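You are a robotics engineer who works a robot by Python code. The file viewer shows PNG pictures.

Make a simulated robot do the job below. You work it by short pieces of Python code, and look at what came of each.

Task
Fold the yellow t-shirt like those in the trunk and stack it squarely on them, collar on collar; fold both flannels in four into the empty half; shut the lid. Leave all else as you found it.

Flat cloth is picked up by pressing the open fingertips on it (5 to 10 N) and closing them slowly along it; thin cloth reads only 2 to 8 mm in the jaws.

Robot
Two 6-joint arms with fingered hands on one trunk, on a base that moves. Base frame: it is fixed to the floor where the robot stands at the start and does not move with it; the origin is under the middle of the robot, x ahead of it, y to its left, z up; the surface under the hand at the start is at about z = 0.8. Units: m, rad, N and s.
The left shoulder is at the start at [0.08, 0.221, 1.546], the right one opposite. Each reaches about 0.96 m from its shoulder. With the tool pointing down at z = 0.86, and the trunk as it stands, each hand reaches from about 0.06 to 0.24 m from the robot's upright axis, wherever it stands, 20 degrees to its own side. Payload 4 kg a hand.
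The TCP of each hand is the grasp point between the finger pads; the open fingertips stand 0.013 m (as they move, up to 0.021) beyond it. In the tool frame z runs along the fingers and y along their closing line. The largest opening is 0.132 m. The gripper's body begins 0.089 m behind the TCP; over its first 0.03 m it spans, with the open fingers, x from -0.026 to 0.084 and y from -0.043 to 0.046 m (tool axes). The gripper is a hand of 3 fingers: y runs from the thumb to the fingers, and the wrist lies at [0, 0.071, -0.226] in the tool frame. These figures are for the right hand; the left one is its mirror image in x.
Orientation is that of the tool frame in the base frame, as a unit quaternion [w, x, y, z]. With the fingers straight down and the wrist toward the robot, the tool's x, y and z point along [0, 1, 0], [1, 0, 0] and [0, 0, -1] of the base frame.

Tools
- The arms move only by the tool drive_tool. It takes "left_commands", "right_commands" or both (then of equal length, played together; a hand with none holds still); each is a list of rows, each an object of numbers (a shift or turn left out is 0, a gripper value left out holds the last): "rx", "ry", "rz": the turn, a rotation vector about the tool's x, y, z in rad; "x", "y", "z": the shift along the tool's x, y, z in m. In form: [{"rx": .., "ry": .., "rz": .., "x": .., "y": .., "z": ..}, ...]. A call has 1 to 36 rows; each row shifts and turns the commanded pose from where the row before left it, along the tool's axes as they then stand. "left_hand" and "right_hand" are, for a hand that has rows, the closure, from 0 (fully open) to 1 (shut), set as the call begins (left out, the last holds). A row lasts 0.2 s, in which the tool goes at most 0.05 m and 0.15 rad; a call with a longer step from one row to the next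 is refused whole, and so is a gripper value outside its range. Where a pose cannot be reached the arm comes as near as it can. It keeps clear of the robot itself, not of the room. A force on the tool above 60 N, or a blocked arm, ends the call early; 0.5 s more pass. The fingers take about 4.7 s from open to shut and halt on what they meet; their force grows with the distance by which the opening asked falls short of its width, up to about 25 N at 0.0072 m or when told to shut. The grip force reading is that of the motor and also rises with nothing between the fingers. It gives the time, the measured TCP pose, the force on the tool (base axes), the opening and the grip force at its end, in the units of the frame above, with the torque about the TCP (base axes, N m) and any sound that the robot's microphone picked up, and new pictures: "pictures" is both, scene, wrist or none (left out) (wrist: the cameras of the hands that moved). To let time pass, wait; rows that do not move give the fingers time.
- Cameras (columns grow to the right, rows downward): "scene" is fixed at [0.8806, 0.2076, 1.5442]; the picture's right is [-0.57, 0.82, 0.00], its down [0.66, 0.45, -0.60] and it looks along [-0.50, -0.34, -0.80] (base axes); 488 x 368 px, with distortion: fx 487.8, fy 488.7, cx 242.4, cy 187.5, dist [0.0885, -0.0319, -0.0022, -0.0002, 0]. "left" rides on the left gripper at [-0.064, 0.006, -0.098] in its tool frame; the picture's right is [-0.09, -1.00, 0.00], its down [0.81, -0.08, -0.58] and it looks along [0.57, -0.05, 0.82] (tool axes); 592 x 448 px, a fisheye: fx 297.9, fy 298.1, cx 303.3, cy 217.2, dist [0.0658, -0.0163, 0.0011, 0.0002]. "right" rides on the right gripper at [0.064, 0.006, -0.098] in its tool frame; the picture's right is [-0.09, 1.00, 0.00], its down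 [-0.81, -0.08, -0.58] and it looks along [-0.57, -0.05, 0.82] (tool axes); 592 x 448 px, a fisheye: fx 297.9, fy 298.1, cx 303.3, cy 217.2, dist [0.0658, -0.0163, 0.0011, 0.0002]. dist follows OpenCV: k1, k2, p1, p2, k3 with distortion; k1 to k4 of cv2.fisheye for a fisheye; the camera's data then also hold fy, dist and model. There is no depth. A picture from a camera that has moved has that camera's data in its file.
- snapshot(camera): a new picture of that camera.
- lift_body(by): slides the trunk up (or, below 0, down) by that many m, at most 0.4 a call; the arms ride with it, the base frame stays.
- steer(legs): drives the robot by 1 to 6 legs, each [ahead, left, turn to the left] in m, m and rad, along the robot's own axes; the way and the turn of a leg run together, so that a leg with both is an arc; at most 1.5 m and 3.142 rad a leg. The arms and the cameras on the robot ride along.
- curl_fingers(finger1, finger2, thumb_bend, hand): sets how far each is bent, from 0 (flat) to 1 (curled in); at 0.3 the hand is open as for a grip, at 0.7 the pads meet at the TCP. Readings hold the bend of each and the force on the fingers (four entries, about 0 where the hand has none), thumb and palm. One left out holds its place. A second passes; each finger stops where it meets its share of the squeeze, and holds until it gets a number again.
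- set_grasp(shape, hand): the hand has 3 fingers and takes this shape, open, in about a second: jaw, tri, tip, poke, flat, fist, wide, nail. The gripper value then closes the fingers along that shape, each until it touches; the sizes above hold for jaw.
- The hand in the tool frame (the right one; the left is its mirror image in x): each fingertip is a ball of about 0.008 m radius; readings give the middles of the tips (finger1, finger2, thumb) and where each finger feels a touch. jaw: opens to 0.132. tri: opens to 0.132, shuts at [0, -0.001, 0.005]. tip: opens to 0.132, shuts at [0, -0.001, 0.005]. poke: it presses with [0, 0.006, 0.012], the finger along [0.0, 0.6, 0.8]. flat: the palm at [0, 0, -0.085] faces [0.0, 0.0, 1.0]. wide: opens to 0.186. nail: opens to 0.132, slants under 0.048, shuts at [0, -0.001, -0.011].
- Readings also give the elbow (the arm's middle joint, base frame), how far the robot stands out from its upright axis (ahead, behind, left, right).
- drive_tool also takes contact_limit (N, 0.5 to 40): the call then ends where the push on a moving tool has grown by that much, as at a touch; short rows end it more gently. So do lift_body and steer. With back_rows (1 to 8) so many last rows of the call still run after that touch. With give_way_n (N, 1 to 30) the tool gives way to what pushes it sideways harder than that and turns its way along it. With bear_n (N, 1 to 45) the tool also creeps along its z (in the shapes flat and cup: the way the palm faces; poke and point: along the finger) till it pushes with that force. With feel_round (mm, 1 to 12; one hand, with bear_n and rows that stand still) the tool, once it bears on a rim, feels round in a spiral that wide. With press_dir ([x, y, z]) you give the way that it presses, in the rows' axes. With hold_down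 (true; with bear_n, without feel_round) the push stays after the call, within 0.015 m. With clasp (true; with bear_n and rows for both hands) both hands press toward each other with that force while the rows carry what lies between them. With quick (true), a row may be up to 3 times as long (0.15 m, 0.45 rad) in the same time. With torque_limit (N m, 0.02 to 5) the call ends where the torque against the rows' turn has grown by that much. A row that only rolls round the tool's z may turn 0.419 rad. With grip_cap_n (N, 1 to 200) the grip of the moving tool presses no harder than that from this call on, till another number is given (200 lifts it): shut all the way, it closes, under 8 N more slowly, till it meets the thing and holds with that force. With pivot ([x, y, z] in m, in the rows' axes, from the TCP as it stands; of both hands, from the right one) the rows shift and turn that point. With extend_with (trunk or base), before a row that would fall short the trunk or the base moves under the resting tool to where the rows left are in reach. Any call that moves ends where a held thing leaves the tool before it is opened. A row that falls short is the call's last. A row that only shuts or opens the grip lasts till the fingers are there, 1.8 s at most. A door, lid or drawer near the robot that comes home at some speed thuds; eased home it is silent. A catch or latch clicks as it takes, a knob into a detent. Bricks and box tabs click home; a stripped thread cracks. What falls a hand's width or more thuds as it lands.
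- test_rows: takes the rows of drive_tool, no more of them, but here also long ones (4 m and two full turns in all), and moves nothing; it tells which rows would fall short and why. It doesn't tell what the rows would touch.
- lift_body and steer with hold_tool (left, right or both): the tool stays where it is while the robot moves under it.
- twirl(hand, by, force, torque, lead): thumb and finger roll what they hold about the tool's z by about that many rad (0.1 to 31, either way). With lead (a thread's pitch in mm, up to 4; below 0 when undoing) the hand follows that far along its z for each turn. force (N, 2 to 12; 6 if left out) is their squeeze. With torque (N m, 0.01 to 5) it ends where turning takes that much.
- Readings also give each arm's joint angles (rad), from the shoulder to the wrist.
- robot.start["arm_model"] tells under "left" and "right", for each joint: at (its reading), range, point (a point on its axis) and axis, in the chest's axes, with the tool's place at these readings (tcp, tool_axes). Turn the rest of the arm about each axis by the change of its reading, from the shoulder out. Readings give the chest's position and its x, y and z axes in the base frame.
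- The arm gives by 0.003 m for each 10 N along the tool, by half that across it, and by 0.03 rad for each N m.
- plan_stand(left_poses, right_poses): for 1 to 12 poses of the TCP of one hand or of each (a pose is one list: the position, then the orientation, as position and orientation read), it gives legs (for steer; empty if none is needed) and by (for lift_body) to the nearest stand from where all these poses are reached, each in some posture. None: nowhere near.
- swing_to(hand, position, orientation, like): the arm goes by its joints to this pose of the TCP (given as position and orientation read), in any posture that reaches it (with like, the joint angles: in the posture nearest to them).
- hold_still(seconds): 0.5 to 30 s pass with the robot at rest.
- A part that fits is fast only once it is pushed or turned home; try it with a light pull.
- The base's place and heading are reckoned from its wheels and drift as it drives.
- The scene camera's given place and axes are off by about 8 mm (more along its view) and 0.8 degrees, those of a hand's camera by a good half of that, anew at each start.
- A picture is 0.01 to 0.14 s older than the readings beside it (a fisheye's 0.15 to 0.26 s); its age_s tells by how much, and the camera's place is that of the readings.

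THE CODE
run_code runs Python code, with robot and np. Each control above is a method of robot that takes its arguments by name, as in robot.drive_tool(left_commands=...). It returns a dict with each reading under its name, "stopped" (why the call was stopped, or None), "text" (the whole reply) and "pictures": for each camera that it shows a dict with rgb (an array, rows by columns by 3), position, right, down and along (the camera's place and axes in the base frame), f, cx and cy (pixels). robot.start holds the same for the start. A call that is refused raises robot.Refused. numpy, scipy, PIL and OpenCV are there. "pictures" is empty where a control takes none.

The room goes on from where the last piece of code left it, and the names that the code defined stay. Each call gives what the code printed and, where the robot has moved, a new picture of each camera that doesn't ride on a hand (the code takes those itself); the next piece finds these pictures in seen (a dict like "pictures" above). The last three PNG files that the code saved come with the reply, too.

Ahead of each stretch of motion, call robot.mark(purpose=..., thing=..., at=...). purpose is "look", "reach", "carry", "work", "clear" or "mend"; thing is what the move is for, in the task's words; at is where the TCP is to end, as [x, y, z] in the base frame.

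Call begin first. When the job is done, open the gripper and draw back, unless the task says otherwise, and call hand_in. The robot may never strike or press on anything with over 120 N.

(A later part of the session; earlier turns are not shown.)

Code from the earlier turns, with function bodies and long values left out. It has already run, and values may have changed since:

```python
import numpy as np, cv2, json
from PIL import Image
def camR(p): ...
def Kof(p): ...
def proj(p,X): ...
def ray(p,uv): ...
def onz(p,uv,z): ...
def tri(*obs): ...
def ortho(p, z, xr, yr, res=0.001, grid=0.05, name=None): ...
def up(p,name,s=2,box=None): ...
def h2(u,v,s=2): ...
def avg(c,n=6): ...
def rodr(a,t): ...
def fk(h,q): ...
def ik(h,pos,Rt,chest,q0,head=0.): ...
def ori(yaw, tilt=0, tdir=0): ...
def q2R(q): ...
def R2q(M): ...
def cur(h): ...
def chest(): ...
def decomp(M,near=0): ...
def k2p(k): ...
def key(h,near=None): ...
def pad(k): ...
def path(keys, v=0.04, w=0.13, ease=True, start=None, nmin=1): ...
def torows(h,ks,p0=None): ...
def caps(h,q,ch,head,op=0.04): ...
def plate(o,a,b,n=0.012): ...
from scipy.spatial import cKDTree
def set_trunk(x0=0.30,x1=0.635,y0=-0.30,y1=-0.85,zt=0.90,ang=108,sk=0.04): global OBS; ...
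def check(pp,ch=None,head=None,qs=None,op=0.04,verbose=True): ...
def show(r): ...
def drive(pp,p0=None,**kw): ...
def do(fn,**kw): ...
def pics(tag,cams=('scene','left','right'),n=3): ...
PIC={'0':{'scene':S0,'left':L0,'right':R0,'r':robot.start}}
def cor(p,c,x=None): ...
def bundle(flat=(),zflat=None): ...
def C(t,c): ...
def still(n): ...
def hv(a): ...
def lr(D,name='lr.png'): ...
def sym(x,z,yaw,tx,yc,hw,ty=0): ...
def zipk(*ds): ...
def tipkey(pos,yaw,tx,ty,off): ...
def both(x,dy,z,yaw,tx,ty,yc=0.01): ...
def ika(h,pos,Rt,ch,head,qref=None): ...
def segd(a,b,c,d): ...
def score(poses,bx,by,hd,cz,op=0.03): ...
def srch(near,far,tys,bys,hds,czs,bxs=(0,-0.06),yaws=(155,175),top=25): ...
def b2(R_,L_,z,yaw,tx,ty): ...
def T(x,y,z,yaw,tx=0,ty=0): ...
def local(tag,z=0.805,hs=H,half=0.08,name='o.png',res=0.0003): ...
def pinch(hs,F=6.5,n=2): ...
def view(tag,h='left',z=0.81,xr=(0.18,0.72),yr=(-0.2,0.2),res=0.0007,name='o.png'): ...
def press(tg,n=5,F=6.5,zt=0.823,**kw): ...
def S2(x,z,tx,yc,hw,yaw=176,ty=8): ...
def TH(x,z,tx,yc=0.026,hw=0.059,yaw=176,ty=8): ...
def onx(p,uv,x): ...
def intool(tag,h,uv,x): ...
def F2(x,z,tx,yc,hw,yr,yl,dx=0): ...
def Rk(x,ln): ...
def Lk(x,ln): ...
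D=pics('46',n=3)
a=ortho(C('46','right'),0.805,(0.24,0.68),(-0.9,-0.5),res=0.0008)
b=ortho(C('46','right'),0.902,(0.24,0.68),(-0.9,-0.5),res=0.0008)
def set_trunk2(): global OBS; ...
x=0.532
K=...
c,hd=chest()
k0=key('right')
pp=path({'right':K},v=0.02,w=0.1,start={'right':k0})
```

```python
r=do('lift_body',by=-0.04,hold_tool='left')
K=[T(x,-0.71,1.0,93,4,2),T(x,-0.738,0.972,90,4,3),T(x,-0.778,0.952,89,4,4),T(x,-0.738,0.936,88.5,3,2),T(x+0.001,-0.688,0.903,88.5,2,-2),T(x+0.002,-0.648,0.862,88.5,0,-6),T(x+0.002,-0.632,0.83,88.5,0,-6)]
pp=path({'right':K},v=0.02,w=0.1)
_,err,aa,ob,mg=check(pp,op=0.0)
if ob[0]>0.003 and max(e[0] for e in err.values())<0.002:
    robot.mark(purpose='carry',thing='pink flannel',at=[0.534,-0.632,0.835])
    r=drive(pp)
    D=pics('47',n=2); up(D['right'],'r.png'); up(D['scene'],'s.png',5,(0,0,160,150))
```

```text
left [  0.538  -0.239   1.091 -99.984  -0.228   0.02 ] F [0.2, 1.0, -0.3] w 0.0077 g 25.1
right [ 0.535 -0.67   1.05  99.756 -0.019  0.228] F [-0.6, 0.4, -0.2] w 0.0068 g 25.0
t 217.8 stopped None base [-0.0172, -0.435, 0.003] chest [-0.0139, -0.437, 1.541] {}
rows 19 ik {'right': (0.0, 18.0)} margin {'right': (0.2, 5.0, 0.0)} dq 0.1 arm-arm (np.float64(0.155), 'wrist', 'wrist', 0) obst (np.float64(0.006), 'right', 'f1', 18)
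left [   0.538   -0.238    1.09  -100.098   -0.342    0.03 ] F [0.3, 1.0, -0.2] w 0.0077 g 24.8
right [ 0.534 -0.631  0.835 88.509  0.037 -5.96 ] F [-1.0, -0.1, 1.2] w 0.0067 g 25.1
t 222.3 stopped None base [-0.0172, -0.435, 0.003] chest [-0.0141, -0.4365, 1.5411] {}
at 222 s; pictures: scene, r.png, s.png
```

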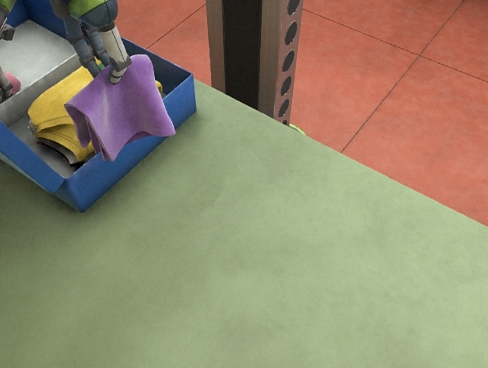

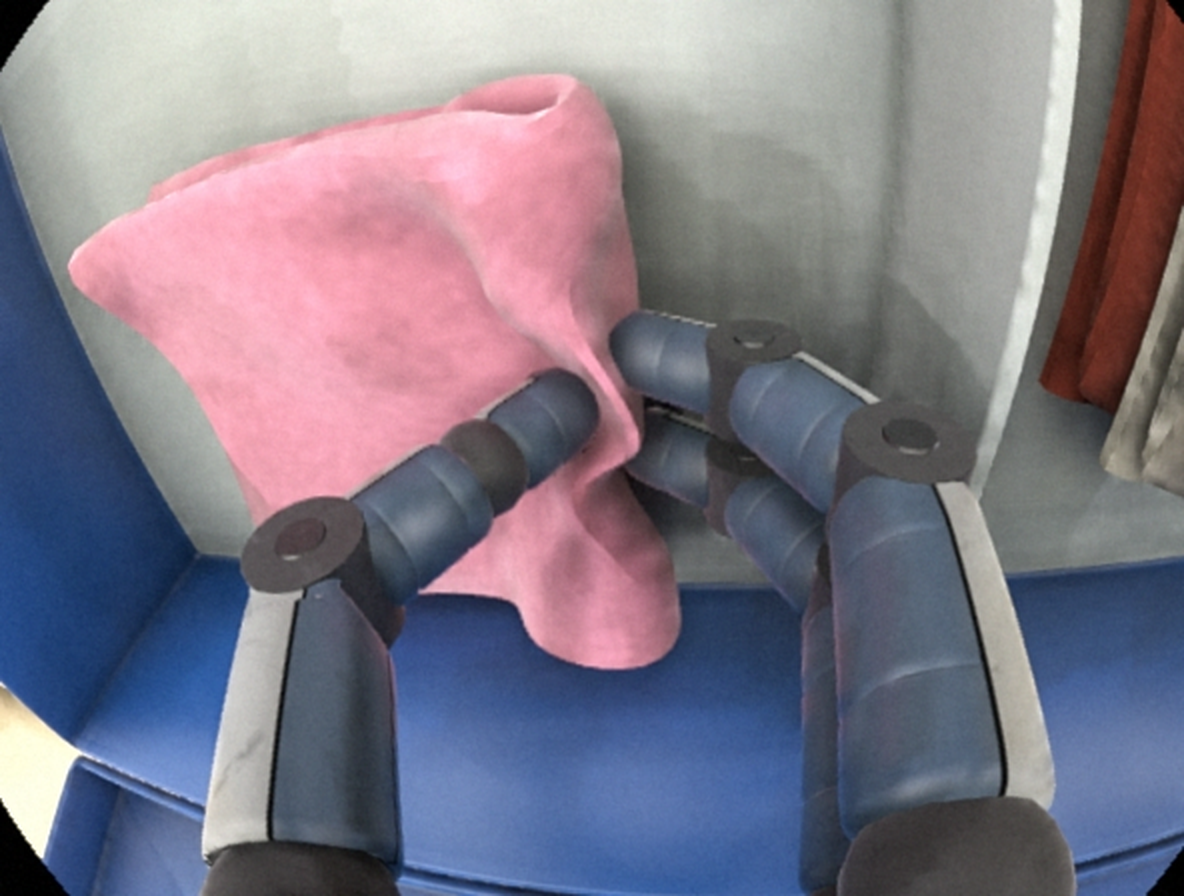

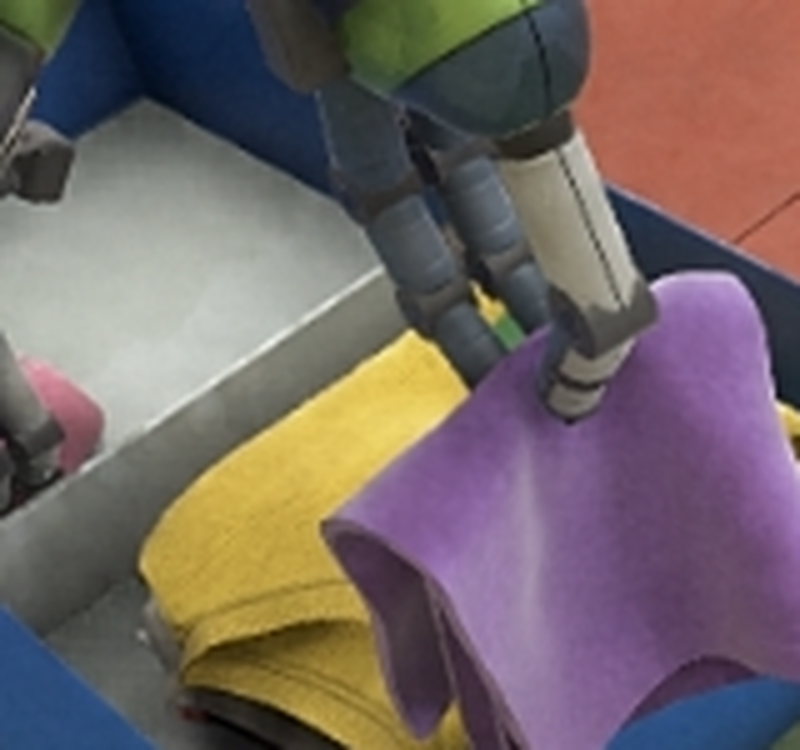

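```python
robot.mark(purpose='clear',thing='pink flannel',at=[0.50,-0.66,1.0])
k=key('right'); k1=k.copy(); k1[1]-=0.003; k1[5]=-2
r=drive({'right':[k1]},right_hand=0.82)
r=do('drive_tool',right_commands=still(2))
th=[0,-0.021,0.004]
TR=lambda x,y,z,yaw,tx,ty: tipkey([x,y,z],yaw,tx,ty,th)
p,M=cur('right'); print(p+M@np.array(th))
K=[TR(0.534,-0.648,0.836,88.5,0,10),TR(0.534,-0.634,0.84,88.5,0,20),TR(0.534,-0.622,0.845,88.5,0,26),TR(0.532,-0.624,0.865,89,2,26),TR(0.50,-0.67,0.95,98,4,14),TR(0.47,-0.70,1.0,108,6,6)]
pp=path({'right':K},v=0.025,w=0.12)
_,err,aa,ob,mg=check(pp,op=0.015)
D=pics('48',cams=('right',),n=1); up(D['right'],'r.png',1)
```

```text
left [   0.539   -0.239    1.09  -100.098   -0.342    0.03 ] F [0.6, 1.0, 0.0] w 0.0077 g 24.8
right [ 0.534 -0.634  0.834 88.51  -0.028 -2.177] F [0.1, 0.4, 0.2] w 0.0245 g 0.1
t 223.1 stopped None base [-0.0172, -0.435, 0.003] chest [-0.0141, -0.4371, 1.5411] {}
left [   0.539   -0.239    1.09  -100.098   -0.342    0.03 ] F [0.5, 1.0, -0.3] w 0.0077 g 25.0
right [ 0.534 -0.634  0.834 88.396 -0.03  -2.177] F [-0.3, 0.3, 0.2] w 0.0232 g 0.0
t 223.9 stopped None base [-0.0172, -0.435, 0.003] chest [-0.014, -0.4368, 1.5411] {}
[ 0.533 -0.655  0.831]
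rows 13 ik {'right': (0.0, 12.0)} margin {'right': (0.39, 5.0, 9.0)} dq 0.15 arm-arm (np.float64(0.203), 'wrist', 'wrist', 10) obst (np.float64(0.01), 'right', 'f1', 0)
at 225 s; pictures: scene, r.png
```

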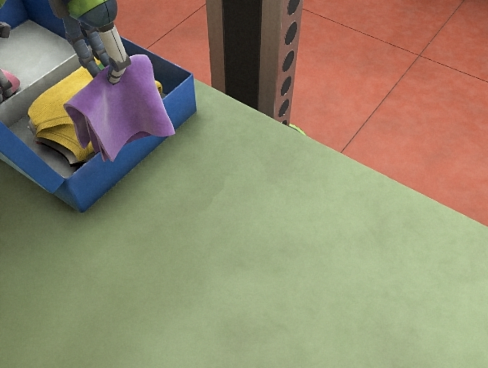

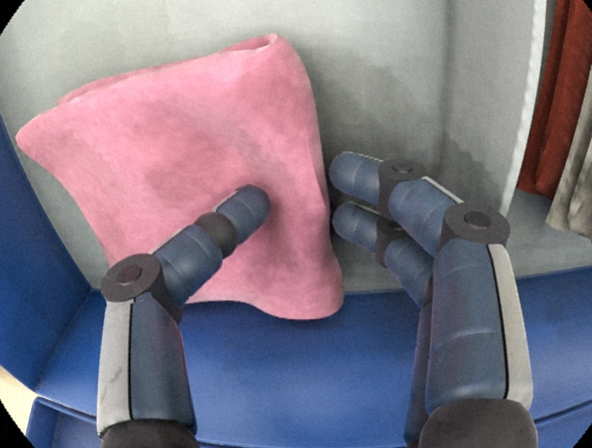

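```python
pp=path({'right':[T(0.532,-0.637,0.88,89,0,2),T(0.49,-0.68,0.96,94,2,3),T(0.45,-0.70,1.0,98,4,2)]},v=0.04,w=0.12)
_,err,aa,ob,mg=check(pp,op=0.02)
r=drive(pp)
D=pics('49',n=2); up(D['right'],'r.png',2)
_=ortho(C('49','right'),0.815,(0.26,0.68),(-0.9,-0.5),res=0.0006,name='o.png')
```

```text
rows 7 ik {'right': (0.0, 6.0)} margin {'right': (0.3, 5.0, 5.0)} dq 0.18 arm-arm (np.float64(0.185), 'wrist', 'wrist', 2) obst (np.float64(0.017), 'right', 'f1', 0)
left [   0.538   -0.239    1.09  -100.098   -0.342    0.03 ] F [0.4, 0.8, -0.3] w 0.0077 g 24.9
right [ 0.45  -0.701  1.005 98.032  4.109  2.012] F [-0.5, -0.7, -0.6] w 0.0232 g 0.1
t 227.6 stopped None base [-0.0172, -0.435, 0.003] chest [-0.015, -0.4371, 1.5411] {}
at 228 s; pictures: scene, r.png, o.png
```

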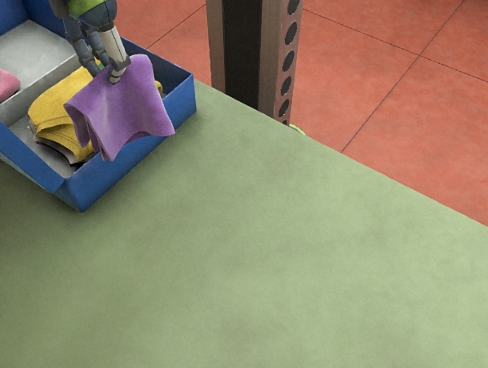

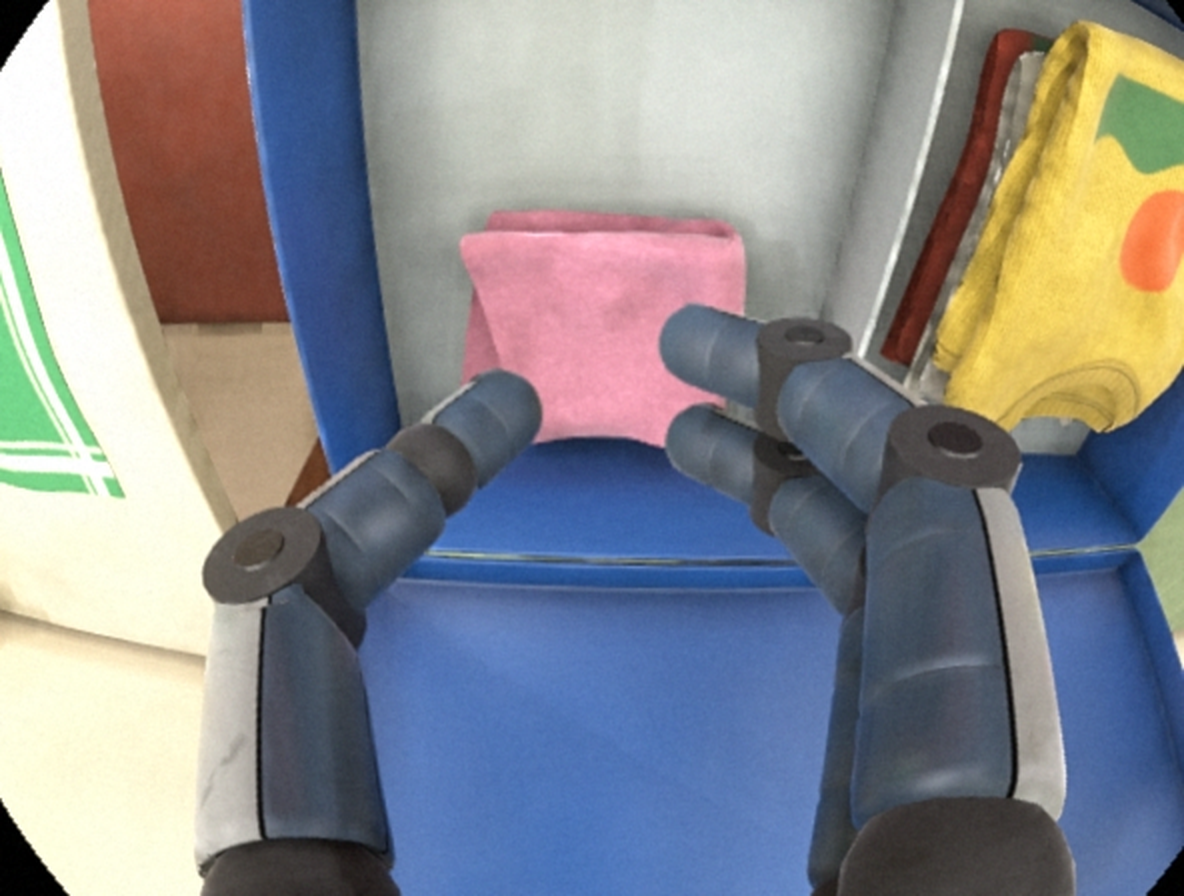

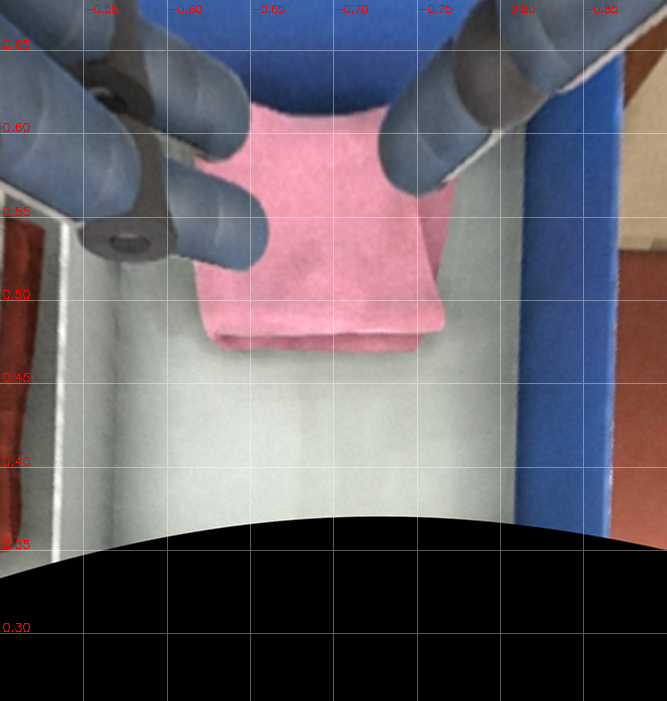

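```python
robot.mark(purpose='carry',thing='purple flannel',at=[0.378,-0.751,0.835])
r=do('steer',legs=[[-0.065,-0.16,0],[0,-0.29,0]])
D=pics('50',n=2); lr(D)
a=ortho(C('50','left'),0.805,(0.24,0.68),(-0.9,-0.5),res=0.0008); b=ortho(C('50','left'),0.902,(0.24,0.68),(-0.9,-0.5),res=0.0008)
Image.fromarray(np.hstack([a,b])).save('o.png')
```

```text
left [  0.474  -0.685   1.09  -99.756  -0.362  -0.199] F [0.6, 0.6, -0.1] w 0.0077 g 25.3
right [ 0.389 -1.147  1.006 98.375  4.111  1.909] F [0.0, -0.3, -0.5] w 0.023 g 0.1
t 230.9 stopped None base [-0.0836, -0.8853, 0.011] chest [-0.0779, -0.8855, 1.5411] {}
at 233 s; pictures: scene, lr.png, o.png
```

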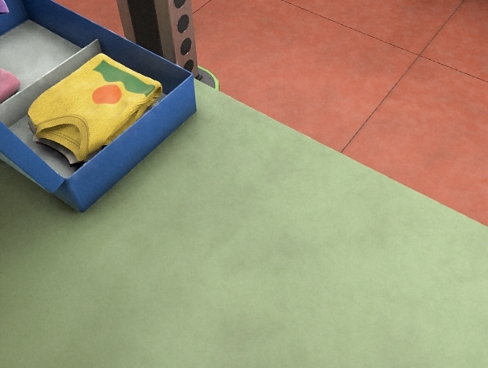

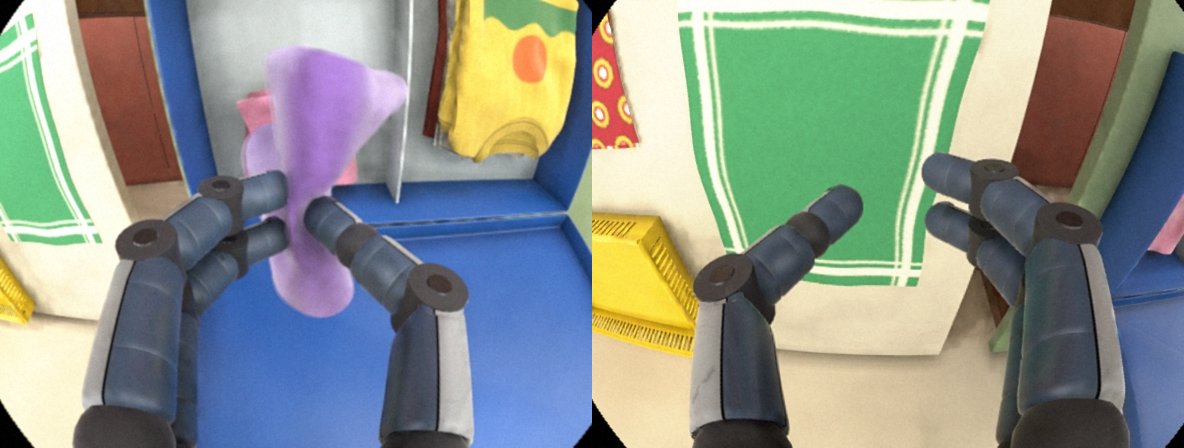

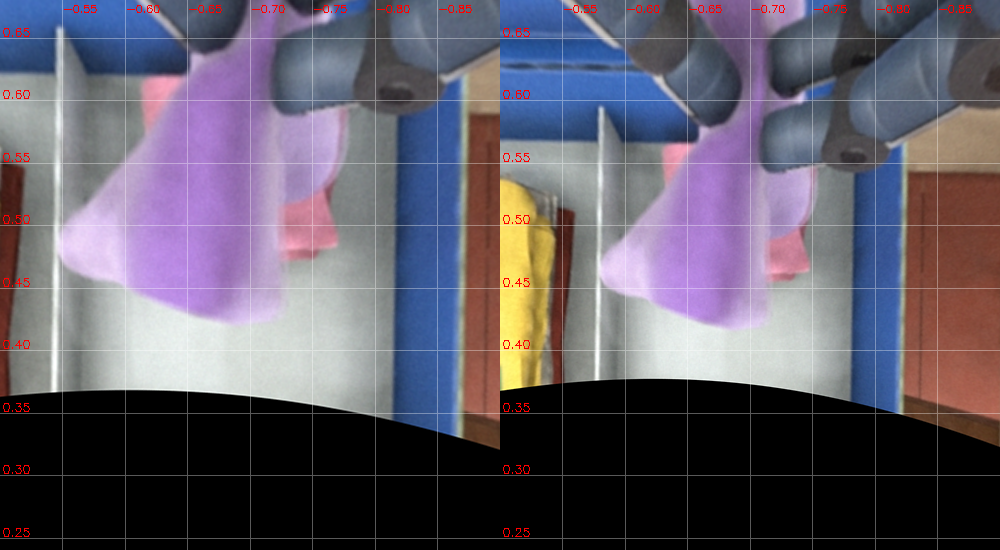

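```python
x=0.38
K=[T(0.41,-0.672,1.04,-97,5,-2),T(x+0.003,-0.662,0.99,-93,5,-3),T(x,-0.64,0.968,-91.5,4,-3),T(x,-0.61,0.952,-91.5,4,-4),T(x,-0.648,0.936,-91.5,3,-3),T(x-0.001,-0.697,0.903,-91.5,1,-3),T(x-0.002,-0.736,0.862,-91.5,0,-5),T(x-0.002,-0.751,0.83,-91.5,0,-6)]
pp=path({'left':K},v=0.021,w=0.1)
_,err,aa,ob,mg=check(pp,op=0.0)
if ob[0]>0.003 and max(e[0] for e in err.values())<0.002:
    r=drive(pp)
    D=pics('51',cams=('left','scene'),n=2); up(D['left'],'l.png'); up(D['scene'],'s.png',5,(0,0,160,150))
```

```text
rows 21 ik {'left': (0.0, 20.0)} margin {'left': (0.07, 5.0, 0.0)} dq 0.07 arm-arm (np.float64(0.18), 'wrist', 'wrist', 18) obst (np.float64(0.013), 'left', 'f1', 20)
left [  0.379  -0.753   0.836 -91.606  -0.079  -5.615] F [-0.1, 1.1, 2.7] w 0.0079 g 24.9
right [ 0.388 -1.15   1.006 98.375  3.988  2.015] F [-1.2, -0.7, -0.5] w 0.023 g 0.1
t 239.3 stopped None base [-0.0784, -0.8902, 0.005] chest [-0.0788, -0.8901, 1.5412] {}
at 239 s; pictures: scene, l.png, s.png
```

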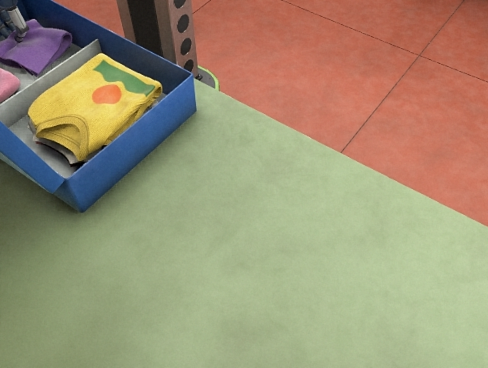

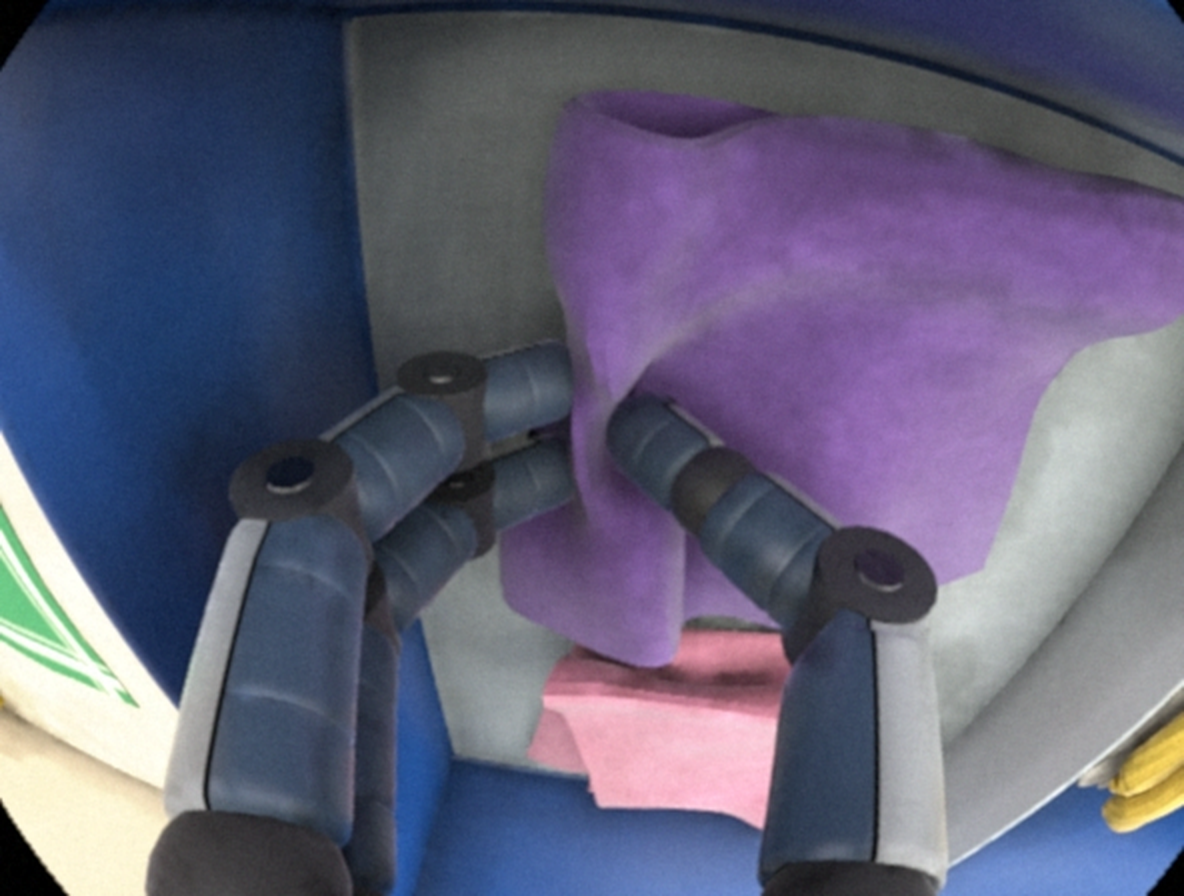

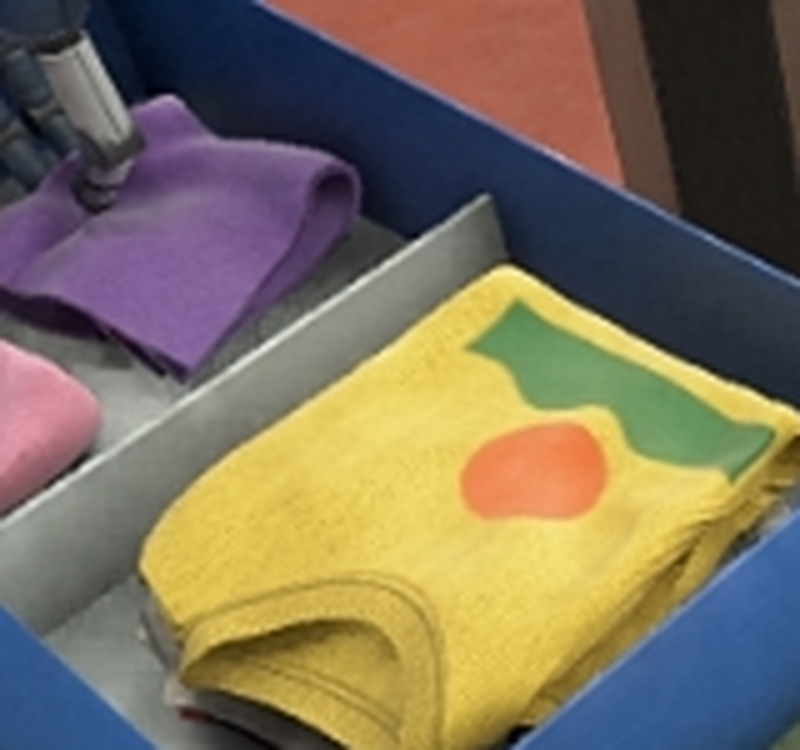

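```python
robot.mark(purpose='clear',thing='purple flannel',at=[0.40,-0.70,1.0])
k=key('left'); k1=k.copy(); k1[1]+=0.003; k1[2]+=0.001
r=drive({'left':[k1,k1,k1]},left_hand=0.82)
pp=path({'left':[T(0.379,-0.75,0.87,-91.5,0,-6),T(0.385,-0.72,0.94,-95,0,-4),T(0.39,-0.69,0.985,-100,-2,-2)]},v=0.035,w=0.12)
_,err,aa,ob,mg=check(pp,op=0.015)
r=drive(pp)
D=pics('52',n=3); up(D['left'],'l.png'); up(D['scene'],'s.png',6,(0,0,130,120))
_=ortho(C('52','left'),0.815,(0.26,0.68),(-0.9,-0.5),res=0.0006,name='o.png')
```

```text
left [  0.378  -0.749   0.836 -91.606   0.034  -5.731] F [0.3, 1.1, 1.8] w 0.0236 g 0.1
right [ 0.389 -1.15   1.006 98.375  3.988  2.015] F [-1.0, -0.7, -0.4] w 0.023 g 0.0
t 241.2 stopped None base [-0.0784, -0.8902, 0.005] chest [-0.0785, -0.89, 1.5411] {}
rows 7 ik {'left': (0.0, 6.0)} margin {'left': (0.19, 5.0, 6.0)} dq 0.11 arm-arm (np.float64(0.167), 'wrist', 'wrist', 2) obst (np.float64(0.009), 'left', 'f1', 0)
left [  0.39   -0.689   0.989 -99.87   -1.557  -2.051] F [0.0, 0.1, -0.3] w 0.023 g 0.1
right [ 0.389 -1.15   1.006 98.375  3.988  2.015] F [-1.0, -0.5, -0.3] w 0.023 g 0.1
t 243.4 stopped None base [-0.0784, -0.8902, 0.005] chest [-0.0785, -0.8898, 1.5411] {}
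at 243 s; pictures: scene, l.png, s.png, o.png
```

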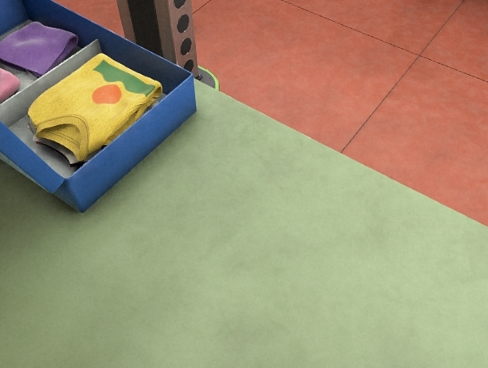

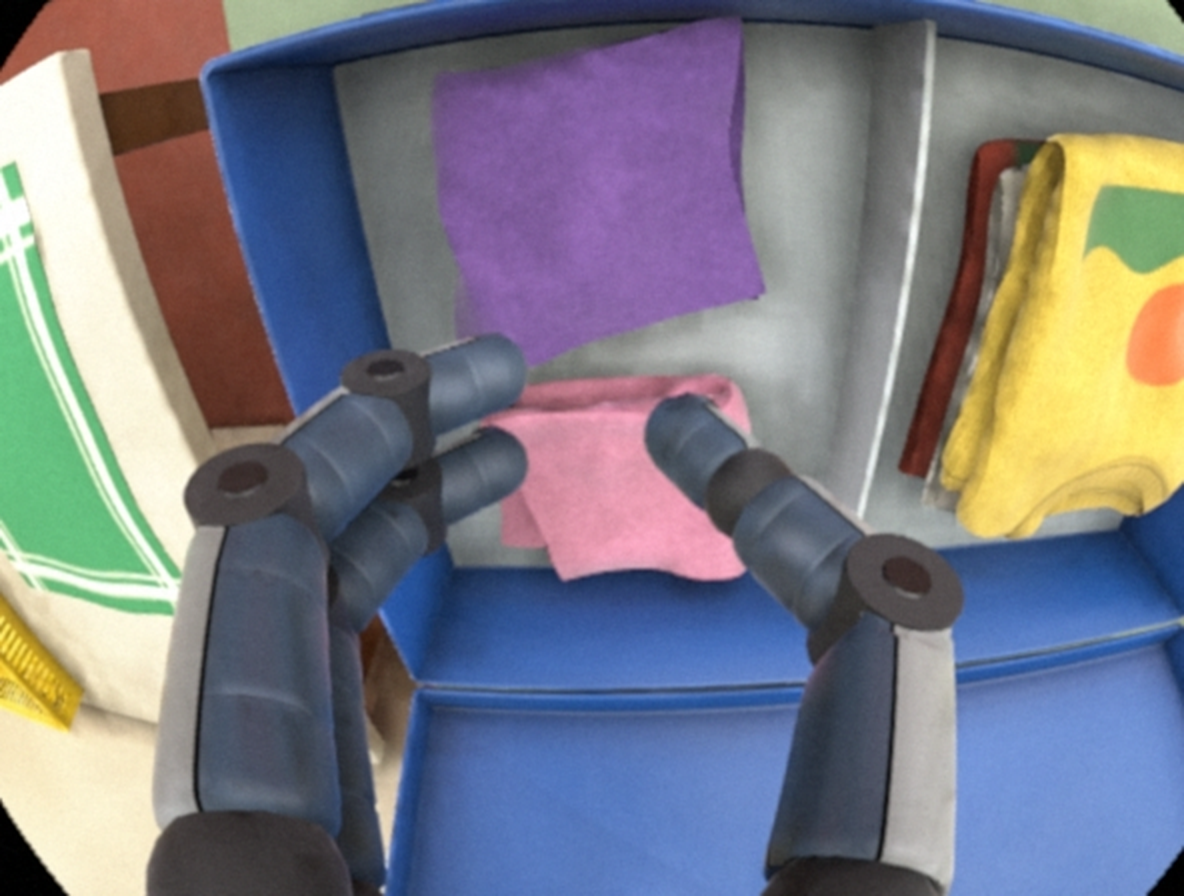

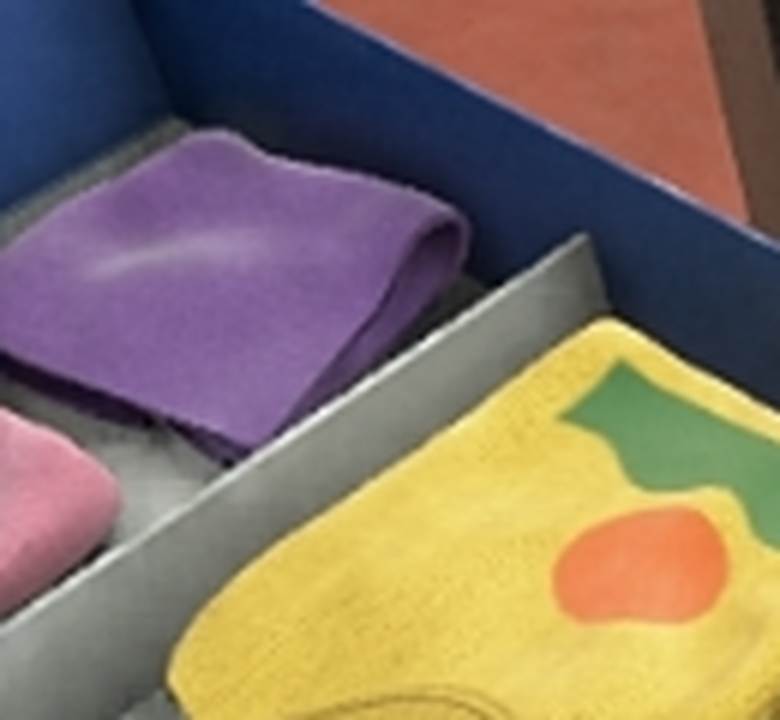

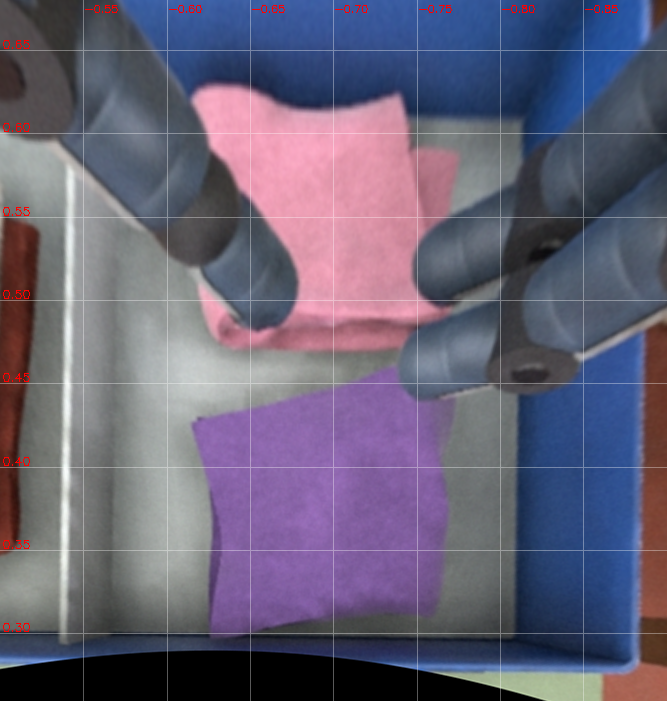

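```python
s=avg('scene',14)
im=s['rgb'][10:100,0:90].astype(float)/255
im=(np.clip(im*1.5,0,1)**0.65*255).astype(np.uint8)
Image.fromarray(im).resize((1080,1080),Image.BICUBIC).save('s.png')
l_,s_=C('52','left'),C('52','scene')
print('far open corner',tri((l_,h2(765,293)),(s_,(42.5,74.5))))
print('near open corner',tri((l_,h2(738,18)),(s_,(75.5,35))))
print('near crease corner',tri((l_,h2(438,76)),(s_,(35,21.5))))
```

```text
far open corner (array([ 0.423, -0.616,  0.824]), [0.0012, 0.0012])
near open corner (array([ 0.3  , -0.632,  0.844]), [0.0011, 0.0011])
near crease corner (array([ 0.311, -0.751,  0.838]), [0.0016, 0.0016])
at 243 s; pictures: s.png
```

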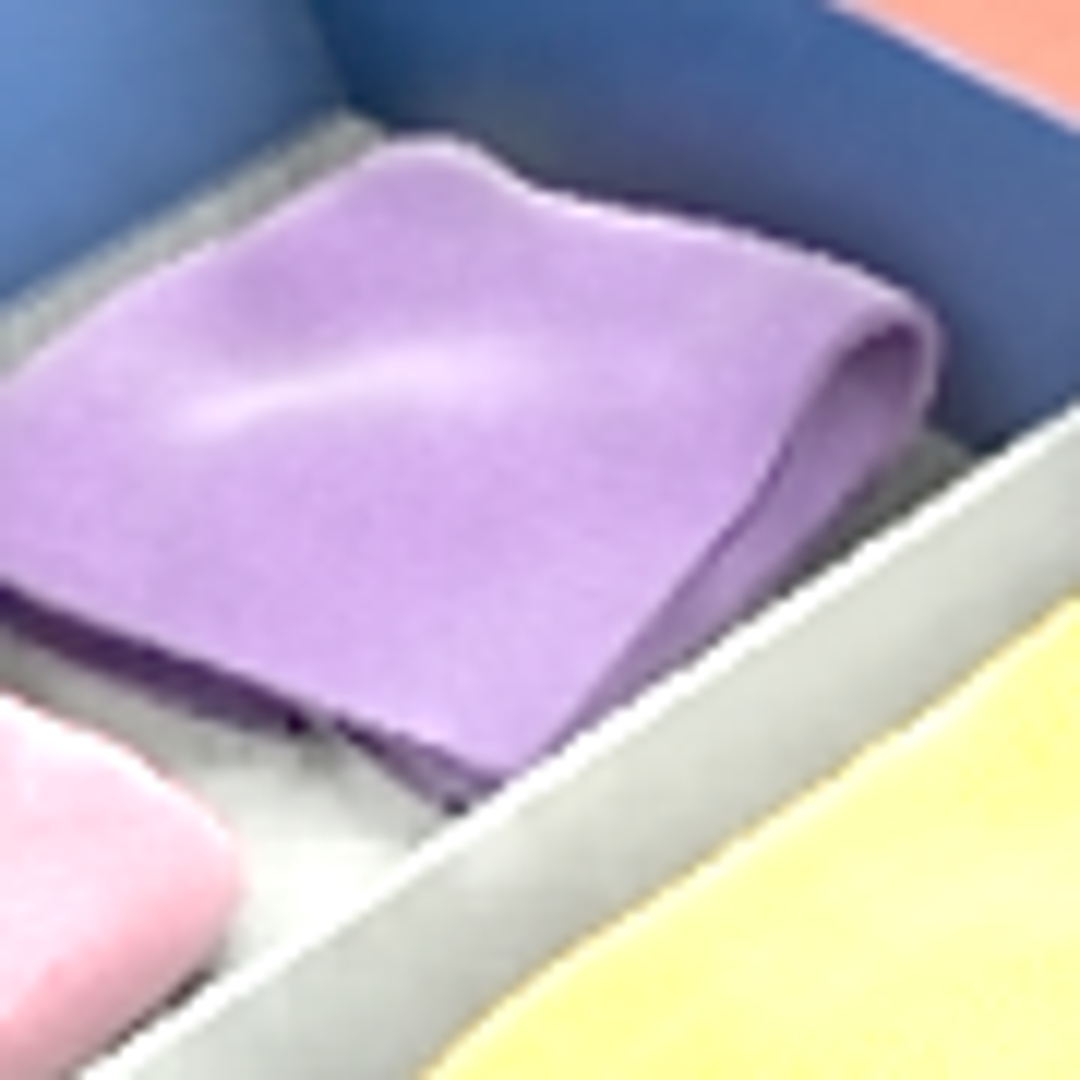

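```python
cr=lambda u,v:((u+0.5)/12-0.5,(v+0.5)/12-0.5+10)
print('bottom corner',onz(s_,[cr(300,730),cr(0,620),cr(150,680)],0.807))
print('second layer corner',onz(s_,[cr(455,805),cr(335,718)],0.812))
print('top far edge',onz(s_,[cr(0,578),cr(510,775)],0.824))
l9=C('49','right')
print('pink top far corner',tri((l_,h2(562,581)),(C('51','left'),h2(597,808))))
print('pink bottom far corner',onz(l_,[h2(504,546)],0.808), onz(C('51','left'),[h2(529,758)],0.808))
print('pink top near corner',tri((l9,h2(462,240)),(C('51','left'),h2(544,698))),'bottom near',onz(l9,[h2(490,213)],0.81))
up(PIC['51']['left'],'l.png',5,(220,230,460,430))
```

```text
bottom corner [[ 0.424 -0.676  0.807]
 [ 0.434 -0.744  0.807]
 [ 0.43  -0.708  0.807]]
second layer corner [[ 0.425 -0.632  0.812]
 [ 0.421 -0.667  0.812]]
top far edge [[ 0.436 -0.731  0.824]
 [ 0.422 -0.616  0.824]]
pink top far corner (array([ 0.614, -0.738,  0.826]), [0.0009, 0.0009])
pink bottom far corner [[ 0.596 -0.776  0.808]] [[ 0.602 -0.776  0.808]]
pink top near corner (array([ 0.475, -0.76 ,  0.843]), [0.0009, 0.0009]) bottom near [[ 0.472 -0.751  0.81 ]]
at 243 s; pictures: l.png
```

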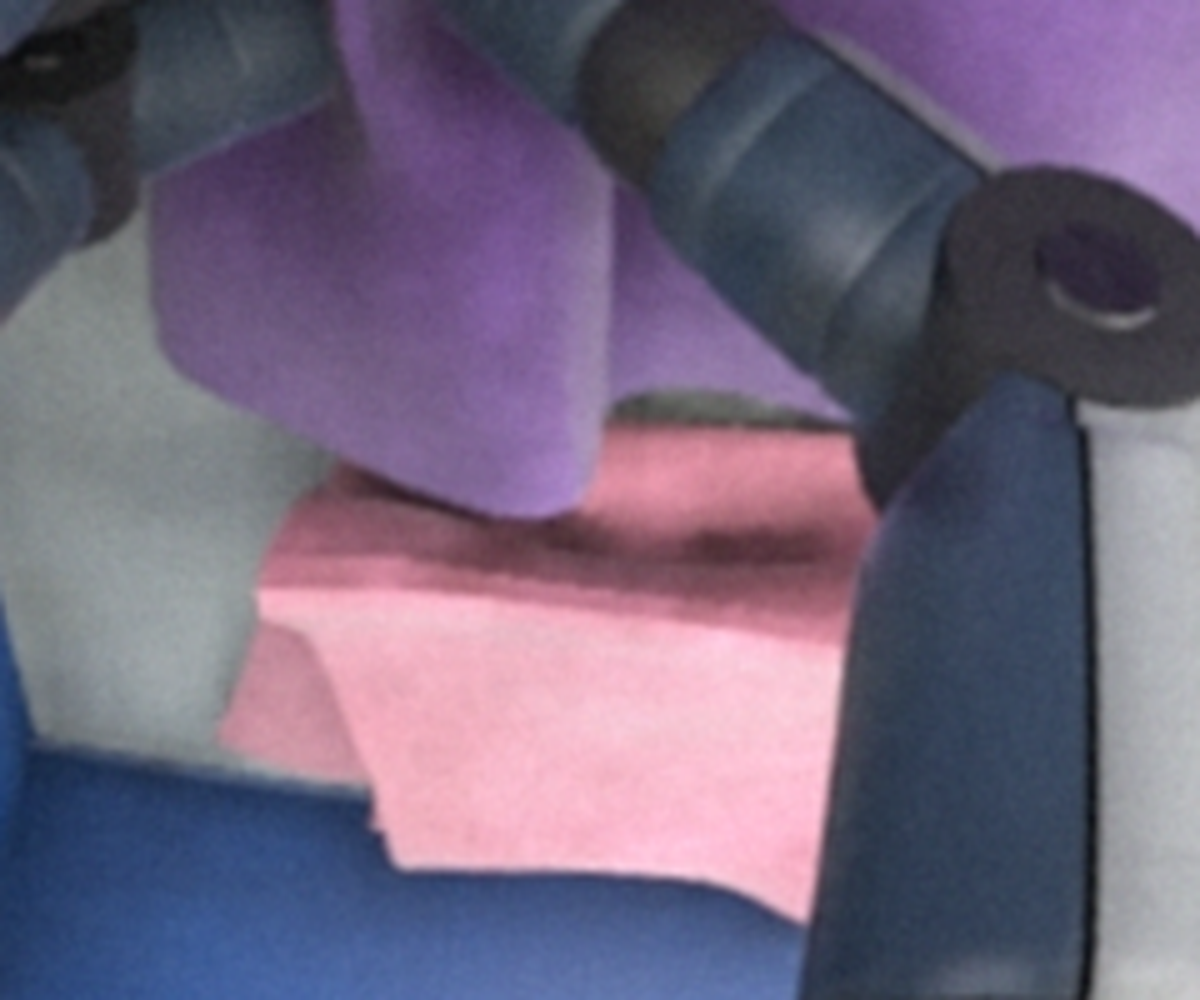

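```python
pp=path({'left':[T(0.385,-0.65,0.92,-94,-6,1),T(0.382,-0.629,0.85,-92,-6,2)]},v=0.035,w=0.12)
_,err,aa,ob,mg=check(pp,op=0.015)
check({'left':[T(0.382,-0.629,0.812,-92,-6,2)]},op=0.015)
robot.mark(purpose='mend',thing='purple flannel',at=[0.382,-0.629,0.82])
r=drive(pp)
D=pics('53',cams=('left','scene'),n=3); up(D['left'],'l.png'); local('53',z=0.818,hs=['left'],name='a.png')
```

```text
rows 6 ik {'left': (0.0, 5.0)} margin {'left': (0.2, 5.0, 0.0)} dq 0.09 arm-arm (np.float64(0.199), 'wrist', 'wrist', 0) obst (np.float64(0.029), 'left', 't1', 5)
rows 1 ik {'left': (0.0, 0.0)} margin {'left': (0.53, 5.0, 0.0)} dq 0 arm-arm (np.float64(0.287), 'wrist', 'wrist', 0) obst (np.float64(0.018), 'left', 't1', 0)
left [  0.382  -0.629   0.855 -92.067  -6.388   1.95 ] F [0.9, 0.2, 0.1] w 0.023 g 0.0
right [ 0.389 -1.15   1.006 98.375  3.988  2.015] F [-1.5, -0.6, -0.4] w 0.023 g 0.0
t 245.2 stopped None base [-0.0784, -0.8902, 0.005] chest [-0.0783, -0.8897, 1.5411] {}
at 245 s; pictures: scene, l.png, a.png
```

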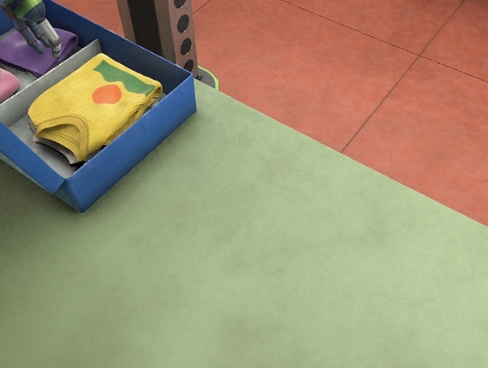

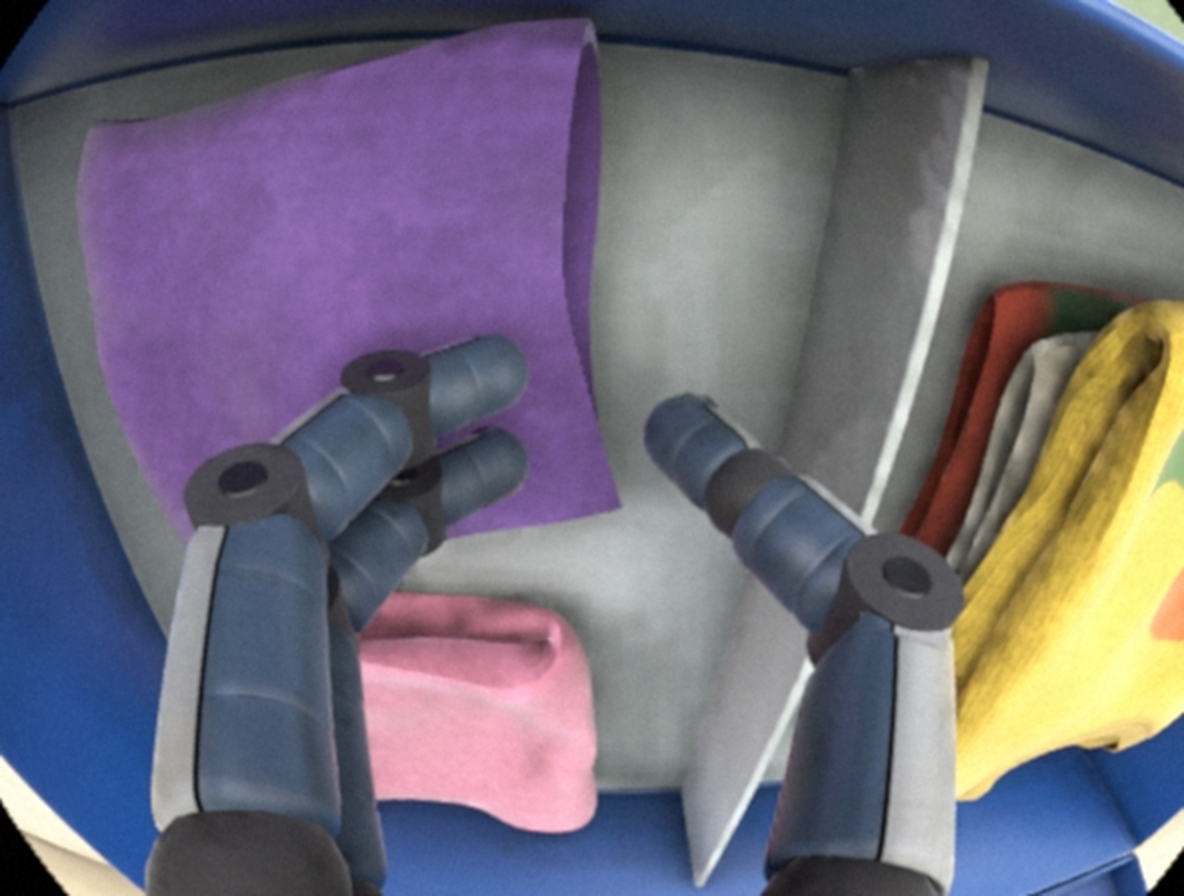

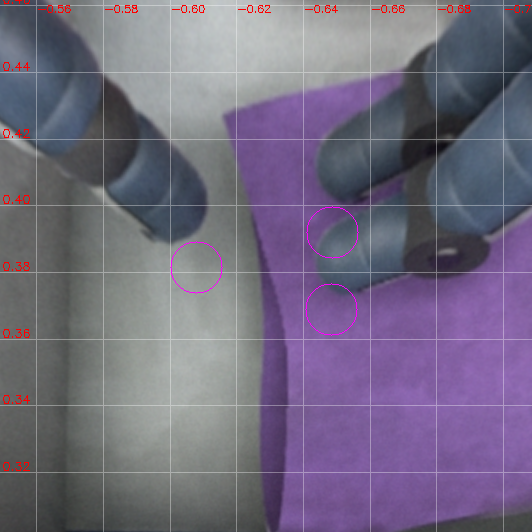

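```python
r=press({'left':(0.378,-0.635)},zt=0.828,n=7,F=5.5)
if r['left_contact_force'][2]<4: r=do('drive_tool',left_commands=still(4),bear_n=5.5)
D=pics('54a',cams=('left',),n=1)
if r['left_contact_force'][2]>3.5:
    r=pinch(['left'],F=5.5)
D=pics('54',cams=('left',),n=1)
Image.fromarray(np.hstack([PIC[t]['left']['rgb'] for t in ('54a','54')])).save('lr.png')
```

```text
left [  0.378  -0.635   0.829 -92.067  -6.275   1.834] F [0.3, 1.2, 6.6] w 0.022 g 0.1
right [ 0.388 -1.15   1.006 98.375  3.988  2.015] F [-0.9, 0.1, -0.6] w 0.023 g 0.0
t 247.4 stopped None base [-0.0783, -0.8902, 0.005] chest [-0.0792, -0.8899, 1.5411] {}
left [  0.379  -0.636   0.83  -92.067  -6.273   1.948] F [0.5, 0.0, 4.5] w 0.0 g 24.7
right [ 0.389 -1.15   1.006 98.375  3.988  2.015] F [-1.0, 0.1, -0.6] w 0.023 g 0.0
t 249.4 stopped None base [-0.0784, -0.8902, 0.003] chest [-0.0787, -0.89, 1.5411] {}
at 249 s; pictures: scene, lr.png
```

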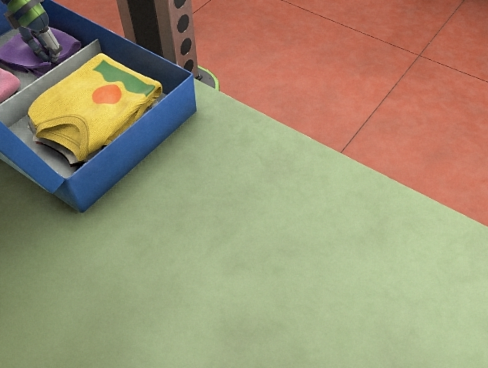

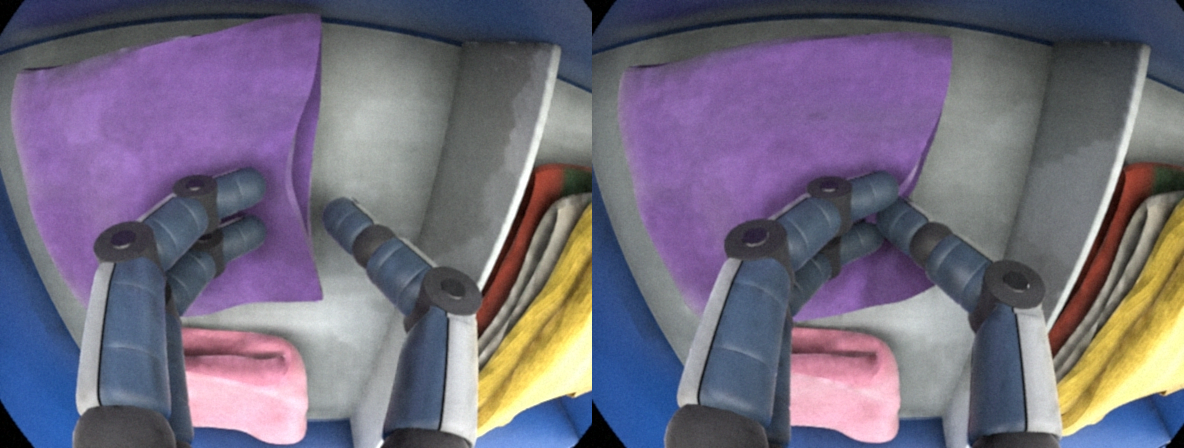

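```python
pp=path({'left':[T(0.379,-0.645,0.865,-92,-4,1),T(0.381,-0.69,0.92,-92,0,0),T(0.383,-0.745,0.945,-92,2,0)]},v=0.02,w=0.1)
_,err,aa,ob,mg=check(pp,op=0.0)
r=drive(pp)
D=pics('55',cams=('left','scene'),n=4); up(D['left'],'l.png'); up(D['scene'],'s.png',7,(0,0,120,110))
```

```text
rows 10 ik {'left': (0.0, 9.0)} margin {'left': (0.14, 5.0, 9.0)} dq 0.08 arm-arm (np.float64(0.134), 'wrist', 'wrist', 9) obst (np.float64(0.033), 'left', 't1', 0)
left [  0.382  -0.744   0.948 -92.062   1.718  -0.031] F [0.1, 1.3, 0.0] w 0.0 g 24.8
right [ 0.389 -1.15   1.006 98.375  3.988  2.015] F [-1.0, -0.1, -0.3] w 0.023 g 0.0
t 251.9 stopped None base [-0.0784, -0.8902, 0.005] chest [-0.0784, -0.8902, 1.5411] {}
at 253 s; pictures: scene, l.png, s.png
```

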